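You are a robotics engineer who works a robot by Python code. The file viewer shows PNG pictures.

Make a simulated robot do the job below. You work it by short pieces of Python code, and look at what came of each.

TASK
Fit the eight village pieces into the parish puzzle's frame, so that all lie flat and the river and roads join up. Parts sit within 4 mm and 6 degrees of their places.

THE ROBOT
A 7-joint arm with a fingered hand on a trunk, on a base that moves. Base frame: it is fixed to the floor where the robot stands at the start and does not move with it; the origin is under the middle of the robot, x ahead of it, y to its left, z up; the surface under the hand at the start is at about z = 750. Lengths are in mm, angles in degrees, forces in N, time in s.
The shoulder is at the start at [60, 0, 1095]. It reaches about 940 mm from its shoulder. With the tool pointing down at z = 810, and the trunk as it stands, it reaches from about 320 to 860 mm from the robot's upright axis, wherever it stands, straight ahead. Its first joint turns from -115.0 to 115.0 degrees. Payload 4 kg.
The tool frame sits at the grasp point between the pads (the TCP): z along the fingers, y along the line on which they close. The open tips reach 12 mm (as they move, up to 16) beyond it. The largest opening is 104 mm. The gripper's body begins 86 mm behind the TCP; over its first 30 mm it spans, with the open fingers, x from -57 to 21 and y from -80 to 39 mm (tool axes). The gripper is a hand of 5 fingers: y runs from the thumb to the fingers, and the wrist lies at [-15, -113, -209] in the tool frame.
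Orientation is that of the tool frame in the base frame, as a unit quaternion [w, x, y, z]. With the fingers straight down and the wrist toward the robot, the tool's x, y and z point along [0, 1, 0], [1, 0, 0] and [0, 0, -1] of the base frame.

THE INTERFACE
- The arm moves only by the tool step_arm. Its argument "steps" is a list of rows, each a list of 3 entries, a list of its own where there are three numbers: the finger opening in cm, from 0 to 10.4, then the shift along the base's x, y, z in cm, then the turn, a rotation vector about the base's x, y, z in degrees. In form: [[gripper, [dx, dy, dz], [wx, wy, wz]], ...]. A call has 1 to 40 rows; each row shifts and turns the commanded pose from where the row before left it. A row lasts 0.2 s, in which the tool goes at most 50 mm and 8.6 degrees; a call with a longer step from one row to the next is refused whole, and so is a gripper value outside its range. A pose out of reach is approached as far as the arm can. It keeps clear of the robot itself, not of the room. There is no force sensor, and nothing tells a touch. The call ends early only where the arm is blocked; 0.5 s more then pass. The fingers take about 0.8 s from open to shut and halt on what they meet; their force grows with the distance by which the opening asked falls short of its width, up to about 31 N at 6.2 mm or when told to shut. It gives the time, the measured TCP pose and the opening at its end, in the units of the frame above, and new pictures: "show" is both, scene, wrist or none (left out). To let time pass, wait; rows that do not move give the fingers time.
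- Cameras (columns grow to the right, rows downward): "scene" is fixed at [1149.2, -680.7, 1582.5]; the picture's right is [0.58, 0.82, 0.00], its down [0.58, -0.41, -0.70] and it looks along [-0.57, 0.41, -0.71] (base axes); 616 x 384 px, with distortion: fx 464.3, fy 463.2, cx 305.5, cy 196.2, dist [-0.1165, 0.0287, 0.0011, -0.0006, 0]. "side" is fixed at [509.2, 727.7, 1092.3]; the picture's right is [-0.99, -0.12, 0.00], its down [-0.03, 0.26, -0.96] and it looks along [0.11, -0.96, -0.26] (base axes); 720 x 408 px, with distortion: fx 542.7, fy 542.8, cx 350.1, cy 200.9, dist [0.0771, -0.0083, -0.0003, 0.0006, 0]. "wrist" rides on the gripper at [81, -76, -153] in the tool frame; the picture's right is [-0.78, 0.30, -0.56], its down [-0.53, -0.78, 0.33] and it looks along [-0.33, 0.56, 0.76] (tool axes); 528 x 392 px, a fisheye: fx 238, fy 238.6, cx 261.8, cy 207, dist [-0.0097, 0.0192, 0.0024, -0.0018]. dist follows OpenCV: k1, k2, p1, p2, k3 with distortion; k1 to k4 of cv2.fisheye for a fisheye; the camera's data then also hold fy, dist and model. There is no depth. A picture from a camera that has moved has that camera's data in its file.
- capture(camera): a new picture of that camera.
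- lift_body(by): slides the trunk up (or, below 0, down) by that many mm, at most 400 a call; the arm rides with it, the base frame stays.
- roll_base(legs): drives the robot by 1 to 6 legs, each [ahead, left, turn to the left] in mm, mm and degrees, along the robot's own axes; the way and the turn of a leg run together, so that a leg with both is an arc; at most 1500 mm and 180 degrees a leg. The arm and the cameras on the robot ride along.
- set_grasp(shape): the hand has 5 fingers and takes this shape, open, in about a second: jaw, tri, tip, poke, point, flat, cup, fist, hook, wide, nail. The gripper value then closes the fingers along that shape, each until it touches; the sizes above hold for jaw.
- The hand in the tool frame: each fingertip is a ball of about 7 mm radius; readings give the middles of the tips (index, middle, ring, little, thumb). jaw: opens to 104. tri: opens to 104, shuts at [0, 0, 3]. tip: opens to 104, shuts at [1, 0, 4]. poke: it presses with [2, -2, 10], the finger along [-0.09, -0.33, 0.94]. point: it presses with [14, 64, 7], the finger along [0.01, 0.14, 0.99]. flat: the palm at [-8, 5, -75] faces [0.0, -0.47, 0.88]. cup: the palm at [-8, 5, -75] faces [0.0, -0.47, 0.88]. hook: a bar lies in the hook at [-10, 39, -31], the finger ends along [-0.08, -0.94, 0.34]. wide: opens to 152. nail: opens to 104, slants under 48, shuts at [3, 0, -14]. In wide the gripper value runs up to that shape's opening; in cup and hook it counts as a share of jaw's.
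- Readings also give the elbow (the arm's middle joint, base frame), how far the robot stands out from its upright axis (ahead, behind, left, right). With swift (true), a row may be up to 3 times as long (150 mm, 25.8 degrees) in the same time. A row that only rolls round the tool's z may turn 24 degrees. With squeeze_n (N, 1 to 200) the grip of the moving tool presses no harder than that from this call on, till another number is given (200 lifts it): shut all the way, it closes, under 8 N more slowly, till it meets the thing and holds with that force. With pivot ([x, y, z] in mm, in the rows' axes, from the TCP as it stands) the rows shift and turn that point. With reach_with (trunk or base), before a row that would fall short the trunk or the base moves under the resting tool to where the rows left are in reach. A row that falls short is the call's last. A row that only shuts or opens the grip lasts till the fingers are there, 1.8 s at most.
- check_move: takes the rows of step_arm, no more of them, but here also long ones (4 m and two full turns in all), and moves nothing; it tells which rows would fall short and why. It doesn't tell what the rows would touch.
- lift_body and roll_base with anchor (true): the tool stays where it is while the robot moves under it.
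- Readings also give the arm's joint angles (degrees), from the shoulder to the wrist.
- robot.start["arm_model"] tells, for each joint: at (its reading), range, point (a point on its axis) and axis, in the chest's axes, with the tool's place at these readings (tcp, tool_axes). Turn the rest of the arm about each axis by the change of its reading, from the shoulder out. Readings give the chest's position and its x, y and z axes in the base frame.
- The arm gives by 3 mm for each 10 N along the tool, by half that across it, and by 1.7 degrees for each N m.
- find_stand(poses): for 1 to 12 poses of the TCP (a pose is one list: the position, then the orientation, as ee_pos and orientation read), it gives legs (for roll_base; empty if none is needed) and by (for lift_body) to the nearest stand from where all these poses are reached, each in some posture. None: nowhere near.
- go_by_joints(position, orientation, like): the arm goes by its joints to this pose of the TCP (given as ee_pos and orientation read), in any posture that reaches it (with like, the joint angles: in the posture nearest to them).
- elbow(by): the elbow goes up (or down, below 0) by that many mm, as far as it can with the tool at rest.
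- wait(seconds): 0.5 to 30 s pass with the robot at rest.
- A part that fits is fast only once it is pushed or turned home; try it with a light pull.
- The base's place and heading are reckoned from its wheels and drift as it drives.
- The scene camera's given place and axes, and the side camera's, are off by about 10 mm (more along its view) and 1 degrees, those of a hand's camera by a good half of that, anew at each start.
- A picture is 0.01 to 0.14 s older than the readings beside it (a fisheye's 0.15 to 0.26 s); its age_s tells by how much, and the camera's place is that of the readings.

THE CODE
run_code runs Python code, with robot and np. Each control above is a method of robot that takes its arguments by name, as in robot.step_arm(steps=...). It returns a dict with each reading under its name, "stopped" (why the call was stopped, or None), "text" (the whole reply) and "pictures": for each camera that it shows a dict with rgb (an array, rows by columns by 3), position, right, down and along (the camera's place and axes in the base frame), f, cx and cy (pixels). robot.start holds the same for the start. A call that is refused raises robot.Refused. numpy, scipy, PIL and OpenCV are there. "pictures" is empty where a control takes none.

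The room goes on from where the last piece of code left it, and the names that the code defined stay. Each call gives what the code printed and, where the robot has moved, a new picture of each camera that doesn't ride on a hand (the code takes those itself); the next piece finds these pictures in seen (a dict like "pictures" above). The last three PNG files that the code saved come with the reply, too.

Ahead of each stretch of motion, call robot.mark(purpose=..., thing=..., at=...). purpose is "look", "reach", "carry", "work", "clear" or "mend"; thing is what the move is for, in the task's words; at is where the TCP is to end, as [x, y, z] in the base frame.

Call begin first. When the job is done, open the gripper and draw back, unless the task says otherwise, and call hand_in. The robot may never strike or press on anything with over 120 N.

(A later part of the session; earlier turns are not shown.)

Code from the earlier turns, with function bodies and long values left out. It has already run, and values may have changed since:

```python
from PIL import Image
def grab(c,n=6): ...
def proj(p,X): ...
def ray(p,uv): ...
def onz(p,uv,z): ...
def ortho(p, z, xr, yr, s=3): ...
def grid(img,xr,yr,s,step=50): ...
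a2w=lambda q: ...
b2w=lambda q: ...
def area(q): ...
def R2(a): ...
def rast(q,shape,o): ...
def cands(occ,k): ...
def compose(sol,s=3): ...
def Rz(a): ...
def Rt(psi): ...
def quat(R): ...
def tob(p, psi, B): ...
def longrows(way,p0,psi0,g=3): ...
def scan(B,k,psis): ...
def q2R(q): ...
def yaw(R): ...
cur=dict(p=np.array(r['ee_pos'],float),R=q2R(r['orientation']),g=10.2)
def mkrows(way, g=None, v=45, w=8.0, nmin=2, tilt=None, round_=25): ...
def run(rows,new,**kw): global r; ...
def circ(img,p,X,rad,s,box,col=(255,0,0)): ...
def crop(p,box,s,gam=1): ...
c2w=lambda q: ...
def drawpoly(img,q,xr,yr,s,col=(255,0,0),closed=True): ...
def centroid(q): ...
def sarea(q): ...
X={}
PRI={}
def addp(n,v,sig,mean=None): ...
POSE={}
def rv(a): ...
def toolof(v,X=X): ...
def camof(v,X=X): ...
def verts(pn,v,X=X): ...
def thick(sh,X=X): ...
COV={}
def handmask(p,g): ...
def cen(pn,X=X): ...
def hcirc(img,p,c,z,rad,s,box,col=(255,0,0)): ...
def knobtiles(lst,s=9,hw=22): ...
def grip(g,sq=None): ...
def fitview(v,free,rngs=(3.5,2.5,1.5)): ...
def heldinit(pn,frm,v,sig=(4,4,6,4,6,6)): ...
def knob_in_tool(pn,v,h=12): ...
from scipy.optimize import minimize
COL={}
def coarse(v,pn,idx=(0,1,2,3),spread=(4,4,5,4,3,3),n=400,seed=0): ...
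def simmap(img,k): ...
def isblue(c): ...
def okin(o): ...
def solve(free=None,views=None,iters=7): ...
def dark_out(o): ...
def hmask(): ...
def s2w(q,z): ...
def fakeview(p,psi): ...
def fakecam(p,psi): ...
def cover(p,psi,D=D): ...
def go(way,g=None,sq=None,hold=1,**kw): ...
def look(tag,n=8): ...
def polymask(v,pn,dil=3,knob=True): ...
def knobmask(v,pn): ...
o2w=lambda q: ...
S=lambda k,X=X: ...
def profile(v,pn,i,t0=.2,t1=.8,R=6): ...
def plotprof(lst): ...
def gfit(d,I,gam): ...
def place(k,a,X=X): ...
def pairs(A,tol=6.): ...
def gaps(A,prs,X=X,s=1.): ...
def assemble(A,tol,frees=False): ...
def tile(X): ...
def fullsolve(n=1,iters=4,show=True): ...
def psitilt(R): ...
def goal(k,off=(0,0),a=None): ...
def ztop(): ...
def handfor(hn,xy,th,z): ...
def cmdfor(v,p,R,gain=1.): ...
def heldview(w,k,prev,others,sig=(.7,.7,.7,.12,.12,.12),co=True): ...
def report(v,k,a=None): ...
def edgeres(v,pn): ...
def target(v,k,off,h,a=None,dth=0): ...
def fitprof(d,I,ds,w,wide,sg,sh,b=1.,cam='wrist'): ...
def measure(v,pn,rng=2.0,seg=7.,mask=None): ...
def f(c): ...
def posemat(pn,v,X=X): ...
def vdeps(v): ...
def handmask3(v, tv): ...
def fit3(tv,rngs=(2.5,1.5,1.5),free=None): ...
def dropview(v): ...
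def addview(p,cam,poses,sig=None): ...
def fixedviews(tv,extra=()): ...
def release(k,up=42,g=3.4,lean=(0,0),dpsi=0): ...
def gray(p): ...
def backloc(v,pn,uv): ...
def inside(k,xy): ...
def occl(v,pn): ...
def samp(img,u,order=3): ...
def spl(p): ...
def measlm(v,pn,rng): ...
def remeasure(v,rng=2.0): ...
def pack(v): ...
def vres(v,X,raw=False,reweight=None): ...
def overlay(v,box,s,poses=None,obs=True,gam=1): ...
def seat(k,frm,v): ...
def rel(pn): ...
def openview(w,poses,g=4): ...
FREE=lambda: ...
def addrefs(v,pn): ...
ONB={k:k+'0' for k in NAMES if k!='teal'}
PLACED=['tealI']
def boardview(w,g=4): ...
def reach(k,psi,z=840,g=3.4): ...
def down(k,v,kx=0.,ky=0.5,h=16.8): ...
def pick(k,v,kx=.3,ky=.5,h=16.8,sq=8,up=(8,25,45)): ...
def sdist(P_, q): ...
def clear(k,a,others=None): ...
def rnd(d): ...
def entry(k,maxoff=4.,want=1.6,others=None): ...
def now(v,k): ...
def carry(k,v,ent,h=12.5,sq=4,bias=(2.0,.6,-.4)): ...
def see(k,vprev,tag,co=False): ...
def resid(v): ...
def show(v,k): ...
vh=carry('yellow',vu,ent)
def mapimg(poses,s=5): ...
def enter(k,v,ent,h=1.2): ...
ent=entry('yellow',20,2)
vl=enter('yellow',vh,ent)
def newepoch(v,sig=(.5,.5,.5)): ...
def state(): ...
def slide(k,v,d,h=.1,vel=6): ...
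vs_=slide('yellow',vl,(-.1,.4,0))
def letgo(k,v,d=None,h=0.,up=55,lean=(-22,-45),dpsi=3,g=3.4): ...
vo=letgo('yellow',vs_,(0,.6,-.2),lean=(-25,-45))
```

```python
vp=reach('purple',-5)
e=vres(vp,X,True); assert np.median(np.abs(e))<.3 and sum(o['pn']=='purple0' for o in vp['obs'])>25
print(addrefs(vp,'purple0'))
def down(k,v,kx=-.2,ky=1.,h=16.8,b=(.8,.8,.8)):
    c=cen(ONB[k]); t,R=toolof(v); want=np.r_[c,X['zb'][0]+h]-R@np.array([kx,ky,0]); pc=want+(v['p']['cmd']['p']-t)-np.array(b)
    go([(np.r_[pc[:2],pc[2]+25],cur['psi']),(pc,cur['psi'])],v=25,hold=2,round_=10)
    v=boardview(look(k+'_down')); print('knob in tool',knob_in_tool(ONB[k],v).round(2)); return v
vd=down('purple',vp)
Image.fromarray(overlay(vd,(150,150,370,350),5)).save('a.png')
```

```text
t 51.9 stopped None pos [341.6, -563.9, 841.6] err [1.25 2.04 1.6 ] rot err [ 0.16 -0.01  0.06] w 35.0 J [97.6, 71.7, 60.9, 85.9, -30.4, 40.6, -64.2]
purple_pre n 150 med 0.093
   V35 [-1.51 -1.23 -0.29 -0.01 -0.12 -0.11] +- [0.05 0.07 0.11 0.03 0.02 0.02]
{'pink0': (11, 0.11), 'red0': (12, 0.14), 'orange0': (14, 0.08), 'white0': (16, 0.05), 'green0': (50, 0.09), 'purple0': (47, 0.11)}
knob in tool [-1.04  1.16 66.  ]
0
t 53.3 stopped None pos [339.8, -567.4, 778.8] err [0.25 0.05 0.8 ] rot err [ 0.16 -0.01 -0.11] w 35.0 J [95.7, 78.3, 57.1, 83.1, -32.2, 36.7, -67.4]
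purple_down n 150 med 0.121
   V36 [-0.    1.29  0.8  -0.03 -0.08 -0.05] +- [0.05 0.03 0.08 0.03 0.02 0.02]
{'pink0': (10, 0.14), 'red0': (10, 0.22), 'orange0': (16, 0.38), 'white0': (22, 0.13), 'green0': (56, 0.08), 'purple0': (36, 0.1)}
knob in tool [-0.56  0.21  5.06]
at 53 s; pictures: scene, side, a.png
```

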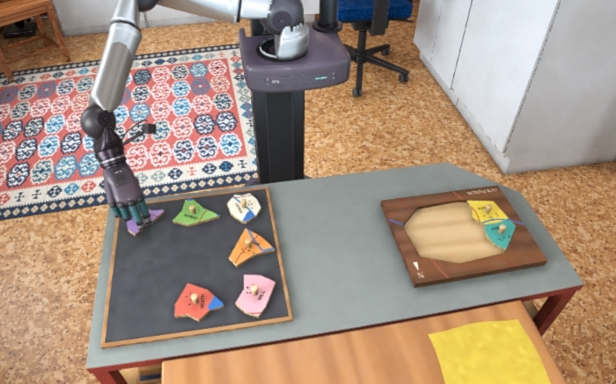

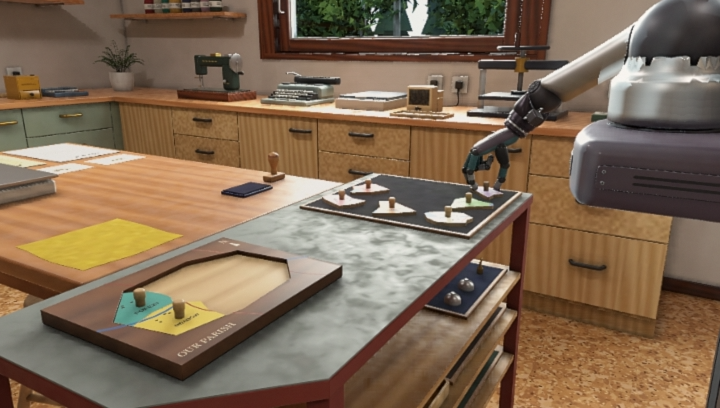

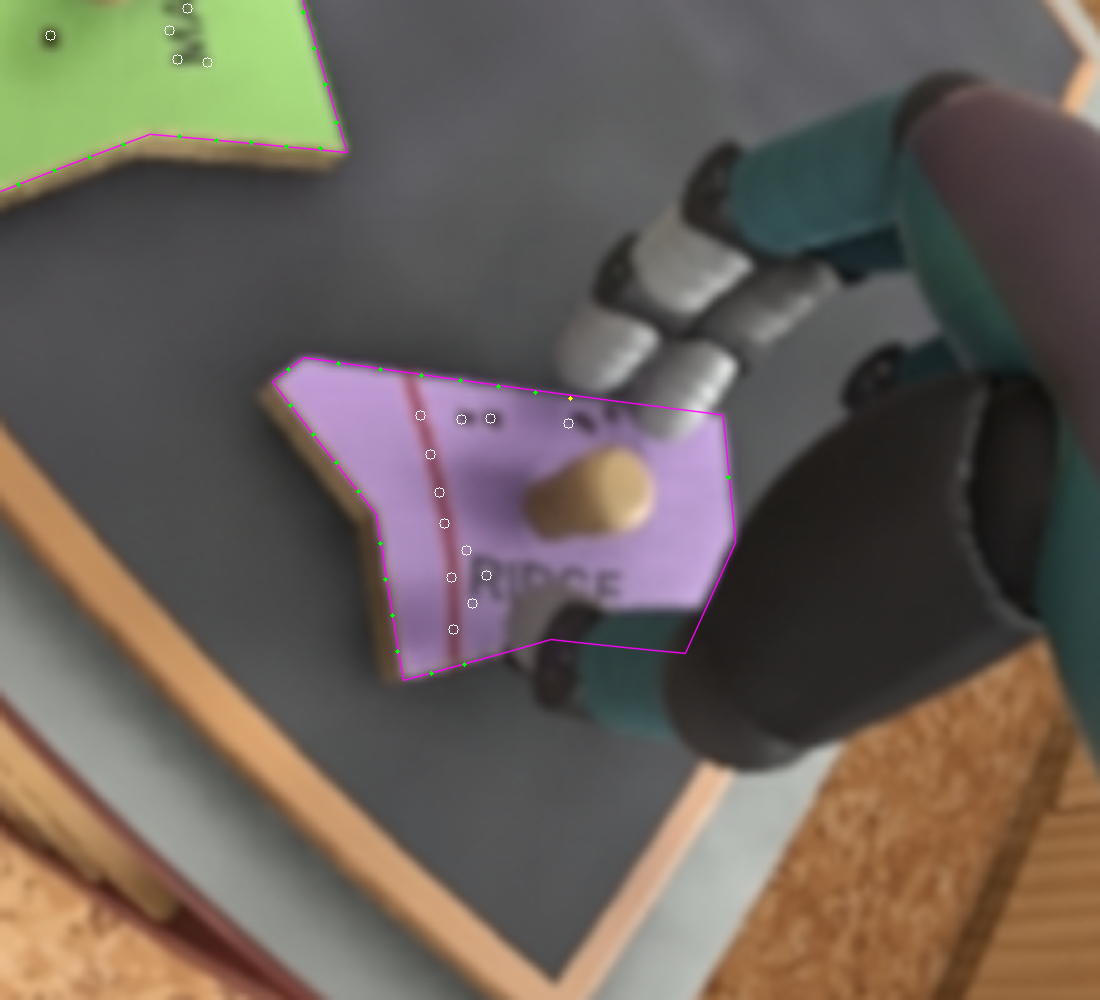

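```python
vu=pick('purple',vd,kx=-.1,ky=.6,sq=6,up=(15,20,45))
Image.fromarray(overlay(vu,(180,180,340,330),7)).save('a.png')
ent=entry('purple',10,2)
```

```text
t 55.1 stopped None pos [339.9, -567.5, 778.9] err [0.78 0.37 1.16] rot err [ 0.16 -0.01 -0.11] w 5.9 J [95.7, 78.4, 57.1, 83.0, -32.2, 36.8, -67.5]
[-0.43 -0.41 -0.26] [[9.0, 9.6, 3.6], [-8.7, 6.5, 4.1], [-24.7, -6.9, -55.5], [-36.5, -8.1, -61.7], [-0.2, -13.5, 3.4]]
t 56.7 stopped None pos [354.6, -548.3, 823.2] err [ 0.48 -0.43  0.46] rot err [ 0.16 -0.01 -0.11] w 4.6 J [96.4, 71.6, 58.7, 89.3, -30.4, 35.9, -63.3]
[[9.0, 9.6, 3.6], [-9.9, 6.1, 4.6], [-24.6, -6.1, -62.4], [-35.8, -7.1, -67.2], [-0.3, -12.3, 3.5]]
coarse purpleH37 [  2.8  -0.7   7.4 -16.    0.    0. ] -59.1
purple_up n 40 med 0.055
   PpurpleH37 [  1.4   -0.19   6.33 -14.4   -3.29   0.4 ] +- [0.18 0.14 0.23 0.38 0.51 0.42]
purple_up n 157 med 0.077
   V37 [ 0.55 -0.29  0.36 -0.09  0.02 -0.09] +- [0.06 0.06 0.18 0.03 0.03 0.02]
entry [-1.92 -1.3   0.  ] {'wall': 2.07, 'teal': 2.11} nominal {'wall': 0.72, 'teal': 1.51}
at 57 s; pictures: scene, side, a.png
```

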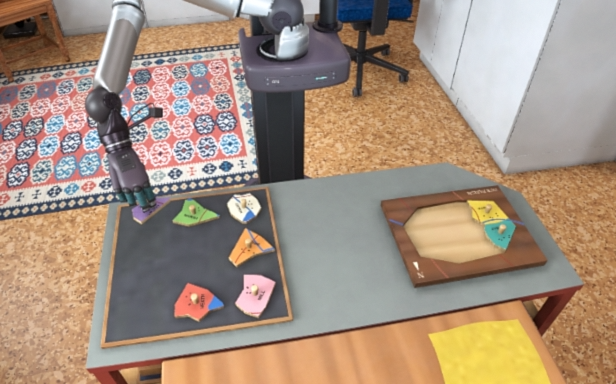

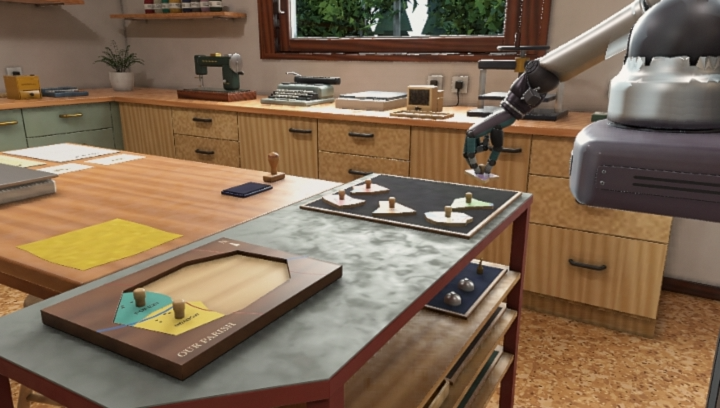

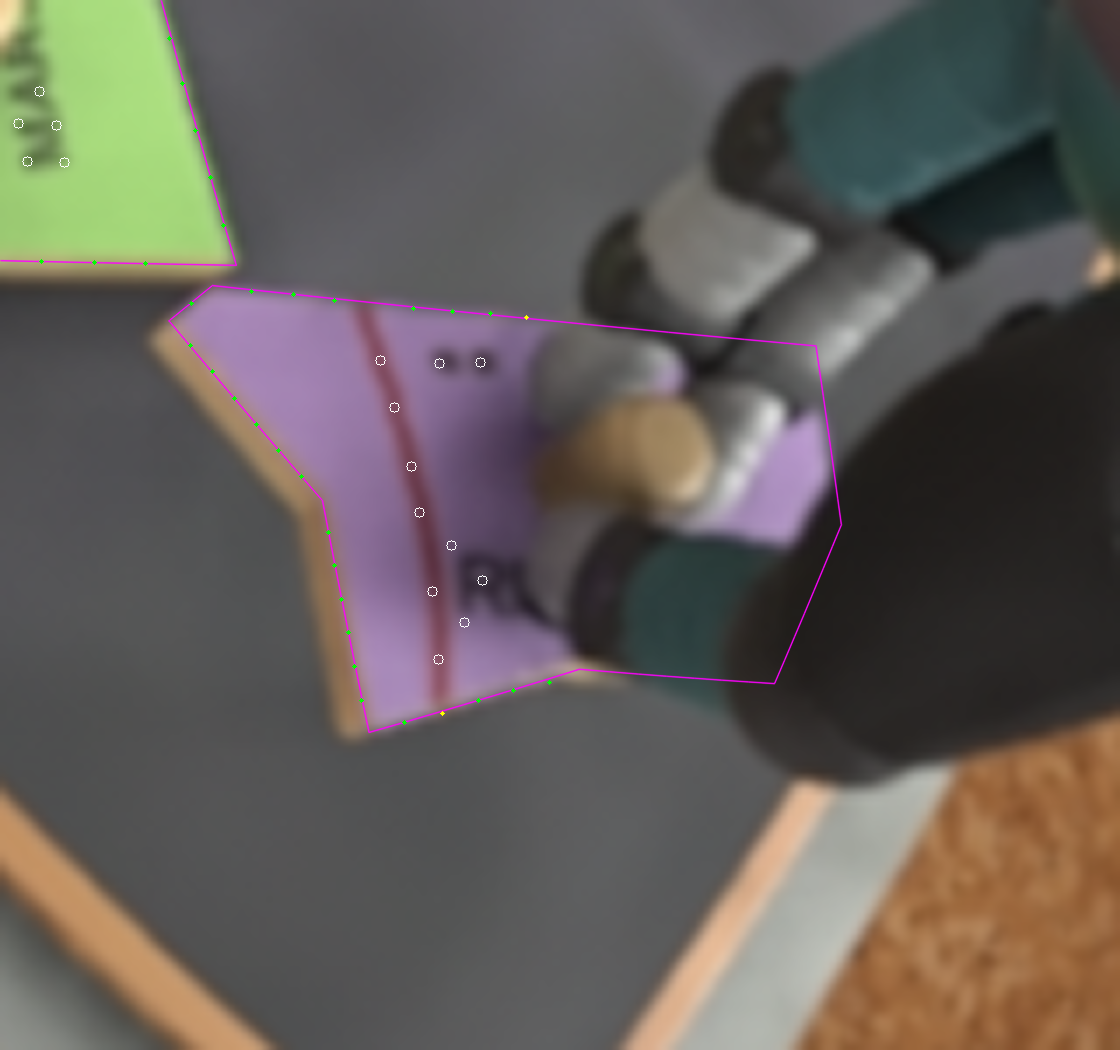

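```python
ent=entry('purple',10,2.5)
vh=carry('purple',vu,ent,sq=6,bias=(1.,.8,.6)); show(vh,'purple')
```

```text
entry [-2.79 -2.16  0.  ] {'wall': 2.59, 'teal': 2.59} nominal {'wall': 0.72, 'teal': 1.51}
to [855.5  31.8 792.1] -46.3 [ 1.98 -2.66 -0.  ]
t 62.1 stopped None pos [857.4, 32.0, 792.5] err [1.86 0.2  0.44] rot err [0.02 0.12 0.04] w 4.0 J [-68.2, 89.8, -71.6, 61.0, 56.7, 42.1, 45.3]
[[9.0, 8.7, 4.0], [-9.9, 6.1, 4.6], [-25.6, -4.4, -65.2], [-36.8, -5.9, -69.8], [1.3, -10.4, 2.9]]
coarse purpleH38 [  2.9  -1.    4.  -14.4  -3.3   0.4] -51.4
[('wrist', 212, np.float64(0.13)), ('side', 16, np.float64(0.22))]
   PpurpleH38 [  2.24  -0.3    4.47 -14.58  -0.34  -0.65] +- [0.2  0.14 0.32 0.35 0.53 0.52]
   V38 [ 0.99 -0.89 -0.24  0.16  0.12  0.03] +- [0.05 0.03 0.06 0.05 0.04 0.02]
piece - goal [-1.74 -2.36] yaw -1.85 height over seat 11.3 corners 9.35 13.89 tool-cmd [ 1.58  1.28 -0.41]
clearance {'wall': 0.05, 'teal': 3.4}
{'purpleH38': (26, 0.07, 15, 0.04), 'pocket': (6, 0.08, 0, None), 'outer': (49, 0.11, 0, None), 'tealI33': (41, 0.33, 25, 0.1), 'yellowI33': (23, 0.27, 27, 0.09)}
at 62 s; pictures: scene, side, a.png, b.png
```

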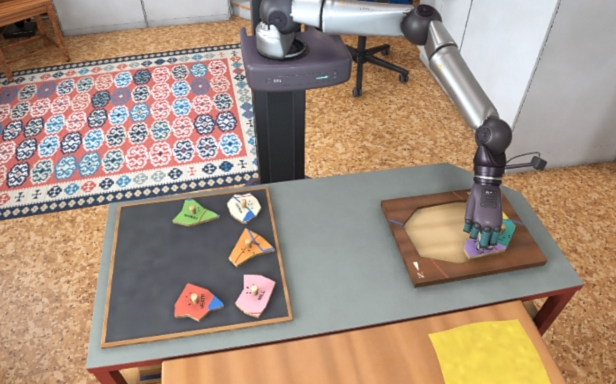

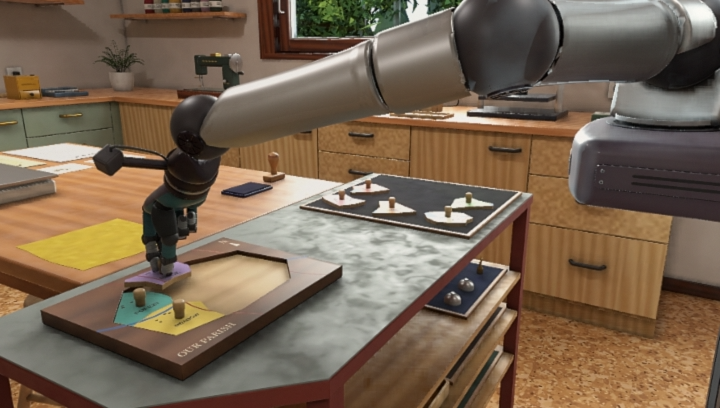

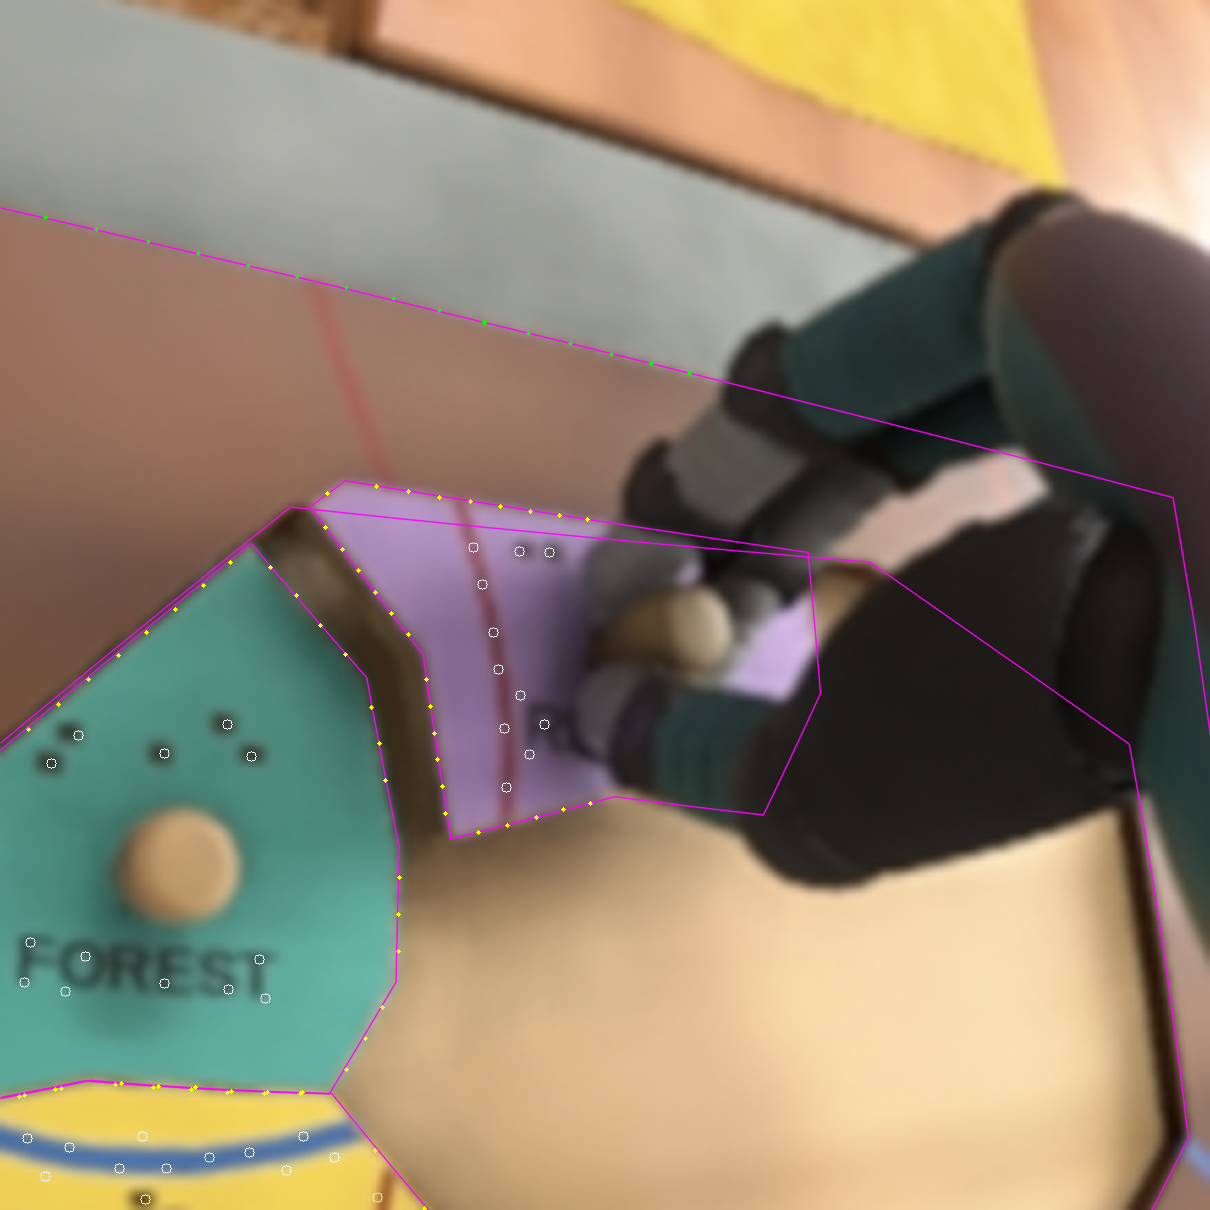

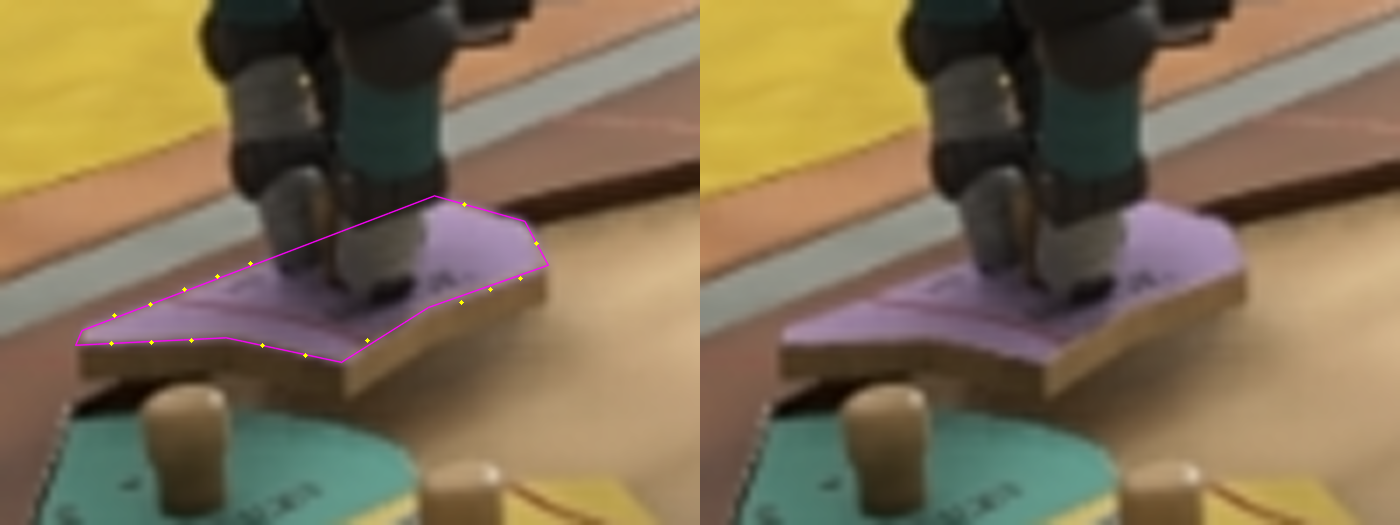

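```python
vl=enter('purple',vh,ent); show(vl,'purple')
def snug(k,dirn,others=None,m=.15):
    a0=X['A'+k]; dirn=np.array(dirn,float)
    o=minimize(lambda d:-d[:2]@dirn+.3*d[2]**2,np.zeros(3),constraints=dict(type='ineq',fun=lambda d:allgaps(k,a0+d,others)-m),method='SLSQP',bounds=[(-2.5,2.5),(-2.5,2.5),(-1.5,1.5)])
    print('snug',o.x.round(2),rnd(clear(k,a0+o.x,others))); return o.x
def allgaps(k,a,others=None):
    q=place(k,a); pk=S('pocket'); out=[-sdist(q,pk),sdist(pk,q)]
    for k2,a2 in (others if others is not None else {POSE[pn][0]:rel(pn) for pn in PLACED}).items():
        q2=place(k2,a2); out+=[sdist(q,q2),sdist(q2,q)]
    return np.concatenate(out)
d=snug('purple',(.7,.7))
```

```text
move [ -0.42   0.47 -10.06] 1.8 [0.67 0.01 0.  ]
t 63.6 stopped None pos [855.5, 32.2, 784.0] err [ 0.38 -0.08  1.99] rot err [-0.16 -0.05  0.2 ] w 4.0 J [-67.1, 90.4, -71.9, 58.6, 55.9, 44.2, 43.7]
[('wrist', 200, np.float64(0.16)), ('side', 10, np.float64(0.36))]
   PpurpleH40 [  2.2   -0.23   4.4  -14.32  -0.68  -0.75] +- [0.18 0.14 0.27 0.32 0.53 0.46]
   V40 [-0.21 -0.93  0.81  0.03  0.12  0.06] +- [0.04 0.03 0.06 0.04 0.03 0.02]
piece - goal [-3.02 -2.63] yaw 0.04 height over seat 2.25 corners 1.95 2.53 tool-cmd [1.3  0.76 0.38]
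clearance {'wall': 2.69, 'teal': 2.9}
{'purpleH40': (18, 0.18, 15, 0.04), 'pocket': (6, 0.02, 0, None), 'outer': (51, 0.12, 0, None), 'tealI33': (35, 0.44, 23, 0.11), 'yellowI33': (25, 0.36, 27, 0.1)}
snug [0.32 1.35 0.36] {'wall': 0.15, 'teal': 0.15}
at 64 s; pictures: scene, side, a.png, b.png
```

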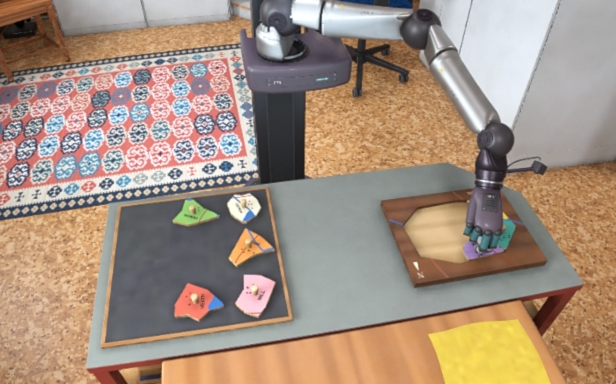

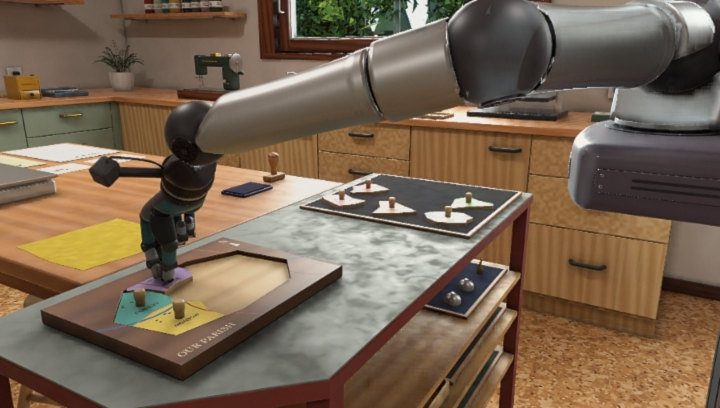

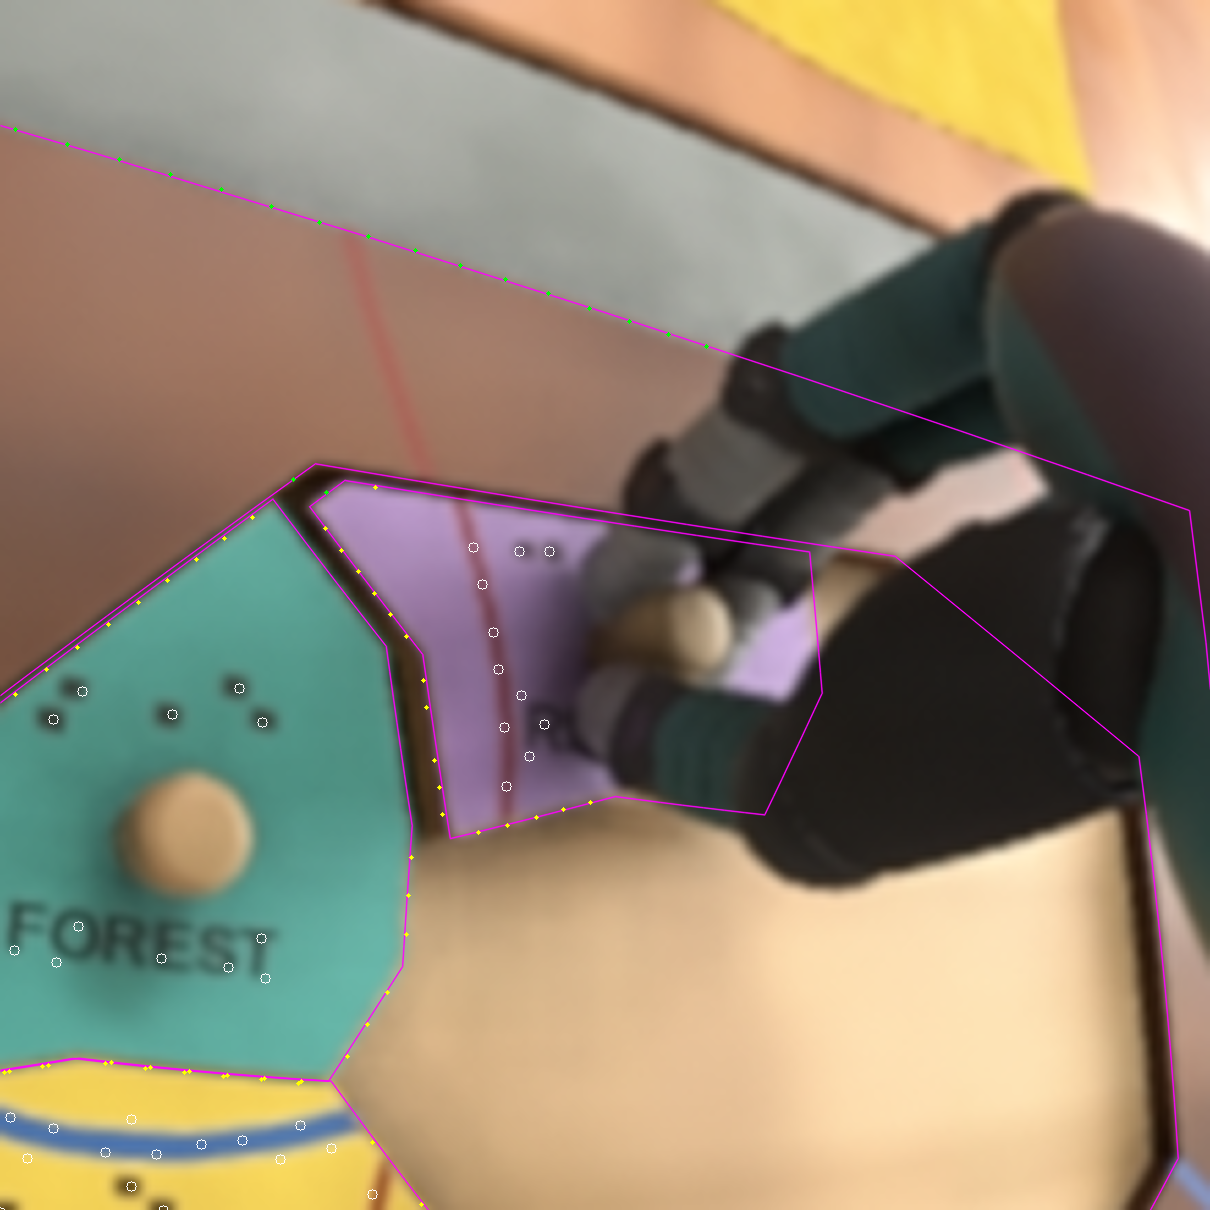

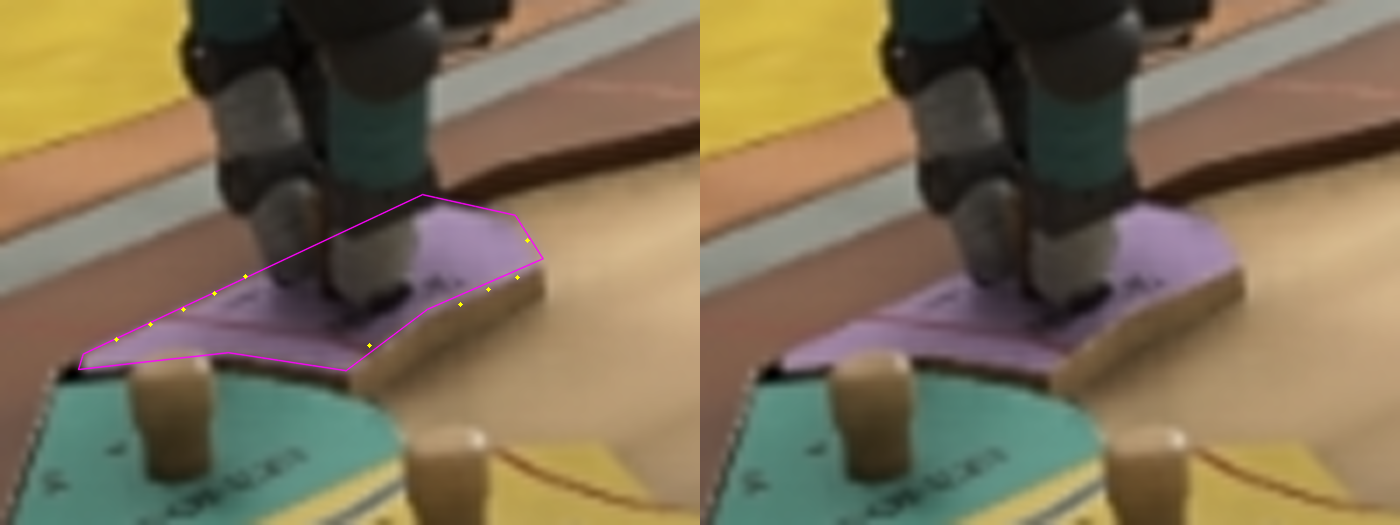

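```python
vs_=slide('purple',vl,(.3,1.3,.2),h=.2,vel=4); show(vs_,'purple')
```

```text
move [ 3.29  3.84 -2.05] 0.16 [ 1.01 -0.06  0.  ]
t 64.7 stopped None pos [859.3, 36.7, 781.7] err [0.89 0.58 1.74] rot err [-0.09 -0.05  0.04] w 4.4 J [-66.8, 90.7, -71.9, 57.5, 55.7, 44.4, 44.5]
[('wrist', 201, np.float64(0.16)), ('side', 12, np.float64(0.32))]
   PpurpleH42 [  2.36  -0.62   4.47 -15.22  -0.08   0.48] +- [0.21 0.16 0.31 0.35 0.49 0.53]
   V42 [ 0.47 -0.53 -0.1  -0.12  0.22  0.05] +- [0.04 0.03 0.06 0.04 0.03 0.02]
piece - goal [-0.33  0.68] yaw 0.12 height over seat 0.03 corners -0.87 0.85 tool-cmd [0.84 0.6  1.1 ]
clearance {'wall': 0.91, 'teal': 0.83}
{'purpleH42': (20, 0.85, 16, 0.08), 'pocket': (5, 0.05, 0, None), 'outer': (50, 0.12, 0, None), 'tealI33': (34, 0.43, 25, 0.12), 'yellowI33': (24, 0.41, 27, 0.1)}
[('wrist', 201, np.float64(0.12)), ('side', 12, np.float64(0.33))]
   PpurpleH42 [  2.38  -0.64   4.48 -15.25  -0.09   0.47] +- [0.22 0.16 0.31 0.35 0.49 0.53]
   V42 [ 0.25 -0.4   0.07 -0.16  0.11  0.09] +- [0.17 0.07 0.12 0.07 0.08 0.03]
   PtealI42 [ 8.5372e+02  1.1111e+02 -2.4670e+01  4.0000e-02 -1.0000e-02  0.0000e+00] +- [0.14 0.07 0.09 0.08 0.05 0.05]
   PyellowI42 [ 7.8910e+02  1.3517e+02 -6.9440e+01  0.0000e+00 -1.0000e-02  1.0000e-02] +- [0.15 0.1  0.08 0.08 0.05 0.05]
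piece - goal [-0.52  0.78] yaw 0.16 height over seat 0.16 corners -0.67 0.91 tool-cmd [0.62 0.73 1.27]
clearance {'wall': 1.07, 'teal': 0.89}
teal [-0.71  1.07  0.47] +- [0.14 0.07 0.09] {'wall': 0.07, 'yellow': -0.18}
yellow [-0.4   0.17  0.18] +- [0.15 0.1  0.08] {'wall': 0.13, 'teal': -0.18}
at 65 s; pictures: scene, side, a.png, b.png
```

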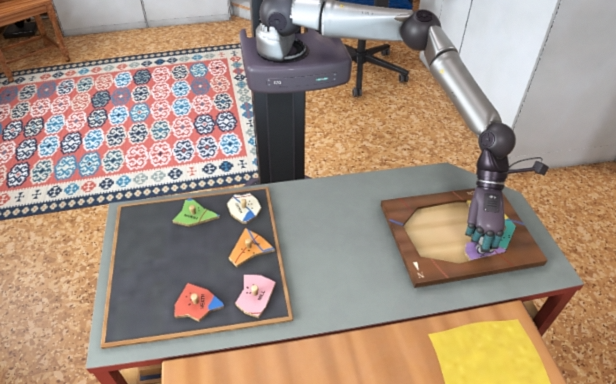

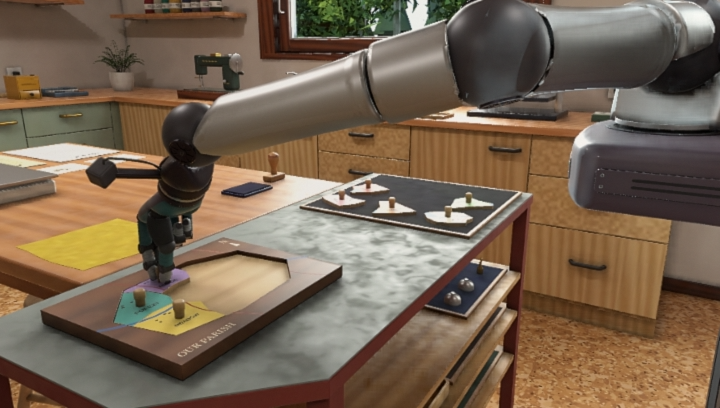

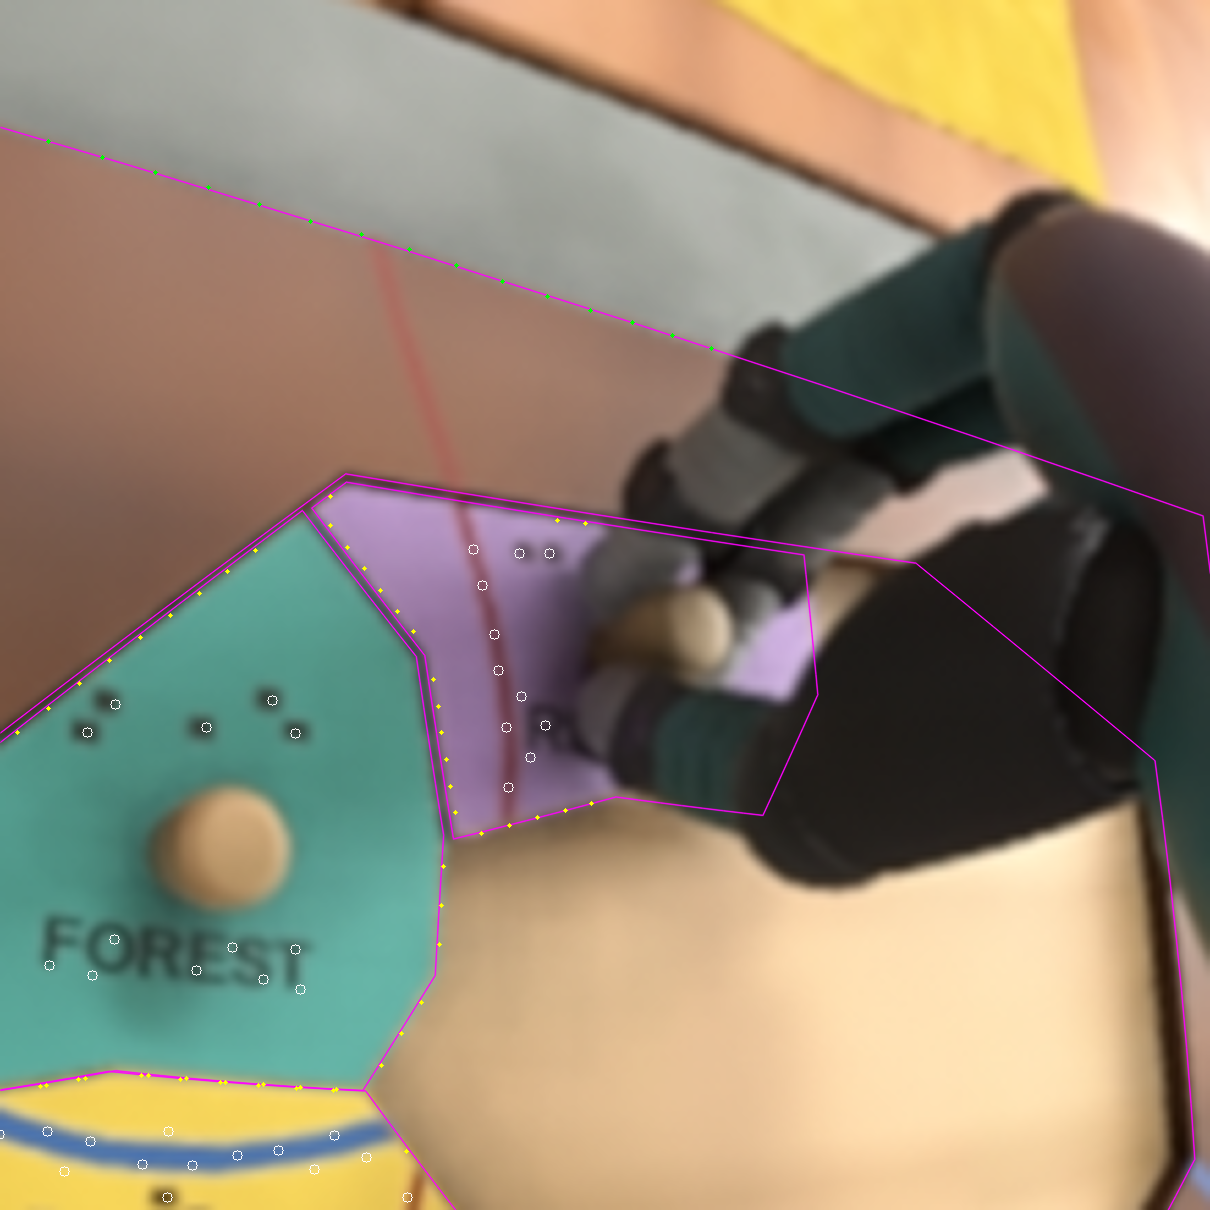

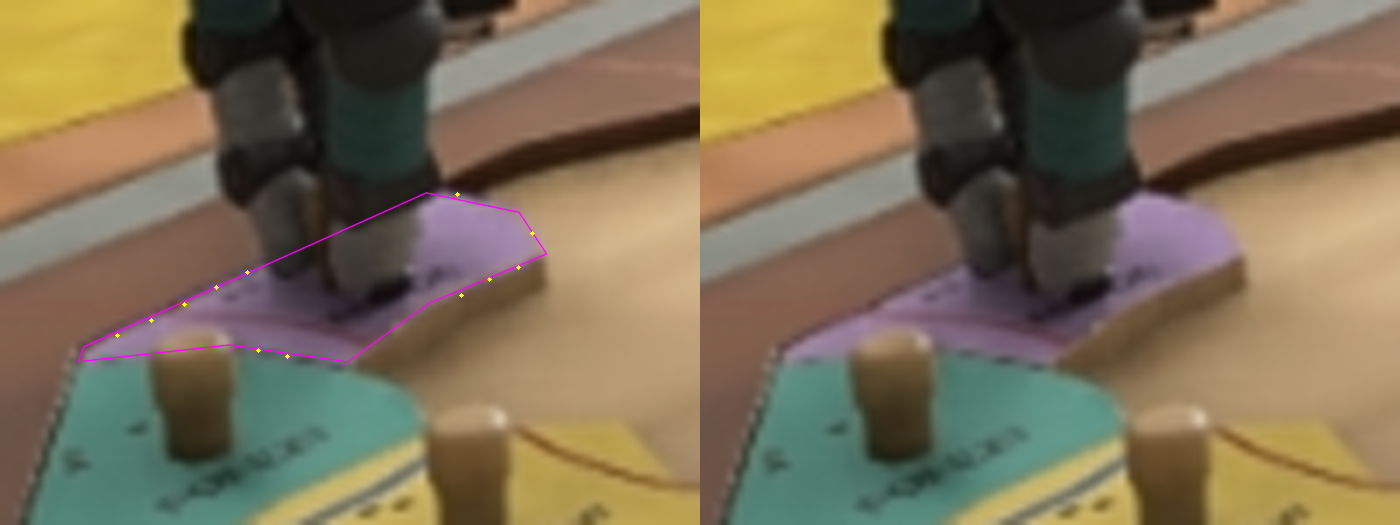

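```python
_okin=okin
def flushok(v,o):
    pn=o['pn']; k=POSE[pn][0]
    if k not in COL or POSE[pn][1]=='board' or o['w']<.4 or not('pocket' in v['poses'] or v['cam']=='side'): return True
    t,R=posemat(pn,v)
    if t[2]-ztop()>7: return True
    q=S(k); i=o['i']; e=q[(i+1)%len(q)]-q[i]; n=np.array([e[1],-e[0]])/np.linalg.norm(e); f=X['Ppocket']
    pts=np.array([q[i]+e*o['t']+n*s for s in ((2.,5.) if v['cam']=='wrist' else (2.,6.,12.))]); pw=((t+pts@R[:,:2].T)[:,:2]-f[:2])@R2(f[2])
    if v['cam']=='side' and o['wide'] and t[2]-ztop()>3: return True
    if (sdist(pw,S('pocket'))>0).any(): return False
    for p2 in set(v['poses']+(v['tv']['poses'] if 'tv' in v else [])):
        if p2!=pn and POSE[p2][1]=='in' and (sdist(pw,place(POSE[p2][0],rel(p2)))<0).any(): return False
    return True
_rm=remeasure
def remeasure(v,rng=2.0):
    _rm(v,rng); v['obs']=[o for o in v['obs'] if o['i']<0 or flushok(v,o)]; pack(v)
fit3(vs_,(1.5,1.5),['P'+vs_['hn'],'V%d'%vs_['id']]+['P'+p for p in PLACED]); report(vs_,'purple'); print(rnd(clear('purple',now(vs_,'purple'))))
d=snug('purple',(.7,.7),m=0.)
vo=letgo('purple',vs_,(d[0],d[1],.2),lean=(-35,-30),dpsi=6)
def showall(vo):
    Image.fromarray(overlay(vo,(50,130,350,392),4.5)).save('a.png')
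    Image.fromarray(crop(vo['fx'][0]['p'],(95,230,305,350),6)).save('b.png')
showall(vo)
```

```text
[('wrist', 178, np.float64(0.1)), ('side', 9, np.float64(0.34))]
   PpurpleH42 [  2.54  -0.69   4.97 -15.1   -0.72  -0.86] +- [0.23 0.16 0.35 0.37 0.55 0.65]
   V42 [ 0.25 -0.39  0.06 -0.17  0.11  0.09] +- [0.17 0.07 0.12 0.08 0.08 0.03]
   PtealI42 [ 8.5373e+02  1.1112e+02 -2.4670e+01  4.0000e-02 -1.0000e-02  0.0000e+00] +- [0.14 0.07 0.09 0.08 0.05 0.05]
   PyellowI42 [ 7.8912e+02  1.3519e+02 -6.9460e+01  1.0000e-02 -1.0000e-02  1.0000e-02] +- [0.16 0.1  0.09 0.08 0.05 0.05]
piece - goal [-0.44  0.63] yaw 0.65 height over seat 0.31 corners -0.03 0.68 tool-cmd [0.62 0.73 1.26]
{'wall': 0.98, 'teal': 0.88}
snug [0.33 1.73 0.36] {'wall': 0.0, 'teal': 0.0}
move [ 0.81  0.99 -0.29] -0.45
t 65.5 stopped None pos [859.7, 36.6, 782.4] err [ 0.47 -0.51  2.73] rot err [-0.14  0.05  0.02] w 4.4 J [-66.6, 90.9, -72.2, 56.7, 55.4, 45.2, 45.6]
t 68.5 stopped None pos [825.5, 7.5, 836.4] err [1.27 0.39 1.73] rot err [0.05 0.15 0.28] w 32.8 J [-70.8, 80.2, -68.5, 73.6, 58.0, 37.9, 25.8]
coarse purpleI [860.9  35.3 -40.1   0.    0.    0. ] -98.2
[('wrist', 244, np.float64(0.1)), ('side', 23, np.float64(0.17))]
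   V44 [-0.88 -0.4   0.44  0.11 -0.12 -0.06] +- [0.12 0.13 0.06 0.06 0.05 0.03]
   PtealI44 [ 8.5383e+02  1.1105e+02 -2.4770e+01  1.0000e-02 -0.0000e+00 -0.0000e+00] +- [0.08 0.07 0.09 0.08 0.05 0.05]
   PyellowI44 [ 7.8924e+02  1.3496e+02 -6.9490e+01  0.0000e+00 -1.0000e-02 -0.0000e+00] +- [0.1  0.08 0.08 0.08 0.05 0.05]
   PpurpleI44 [ 8.6049e+02  3.5500e+01 -4.0860e+01  1.0000e-02 -0.0000e+00  0.0000e+00] +- [0.08 0.08 0.12 0.08 0.05 0.05]
{'pocket': (26, 0.04, 0, None), 'outer': (59, 0.07, 0, None), 'tealI44': (21, 0.33, 28, 0.05), 'yellowI44': (39, 0.17, 30, 0.08), 'purpleI44': (18, 0.28, 23, 0.07)}
teal [-0.6   1.01  0.37] +- [0.08 0.07 0.09] {'wall': 0.09, 'yellow': -0.27, 'purple': -0.03}
yellow [-0.26 -0.04  0.13] +- [0.1  0.08 0.08] {'wall': 0.4, 'teal': -0.27}
purple [-0.33  1.37 -0.85] +- [0.08 0.08 0.12] {'wall': 0.23, 'teal': -0.03}
at 68 s; pictures: scene, side, a.png, b.png
```

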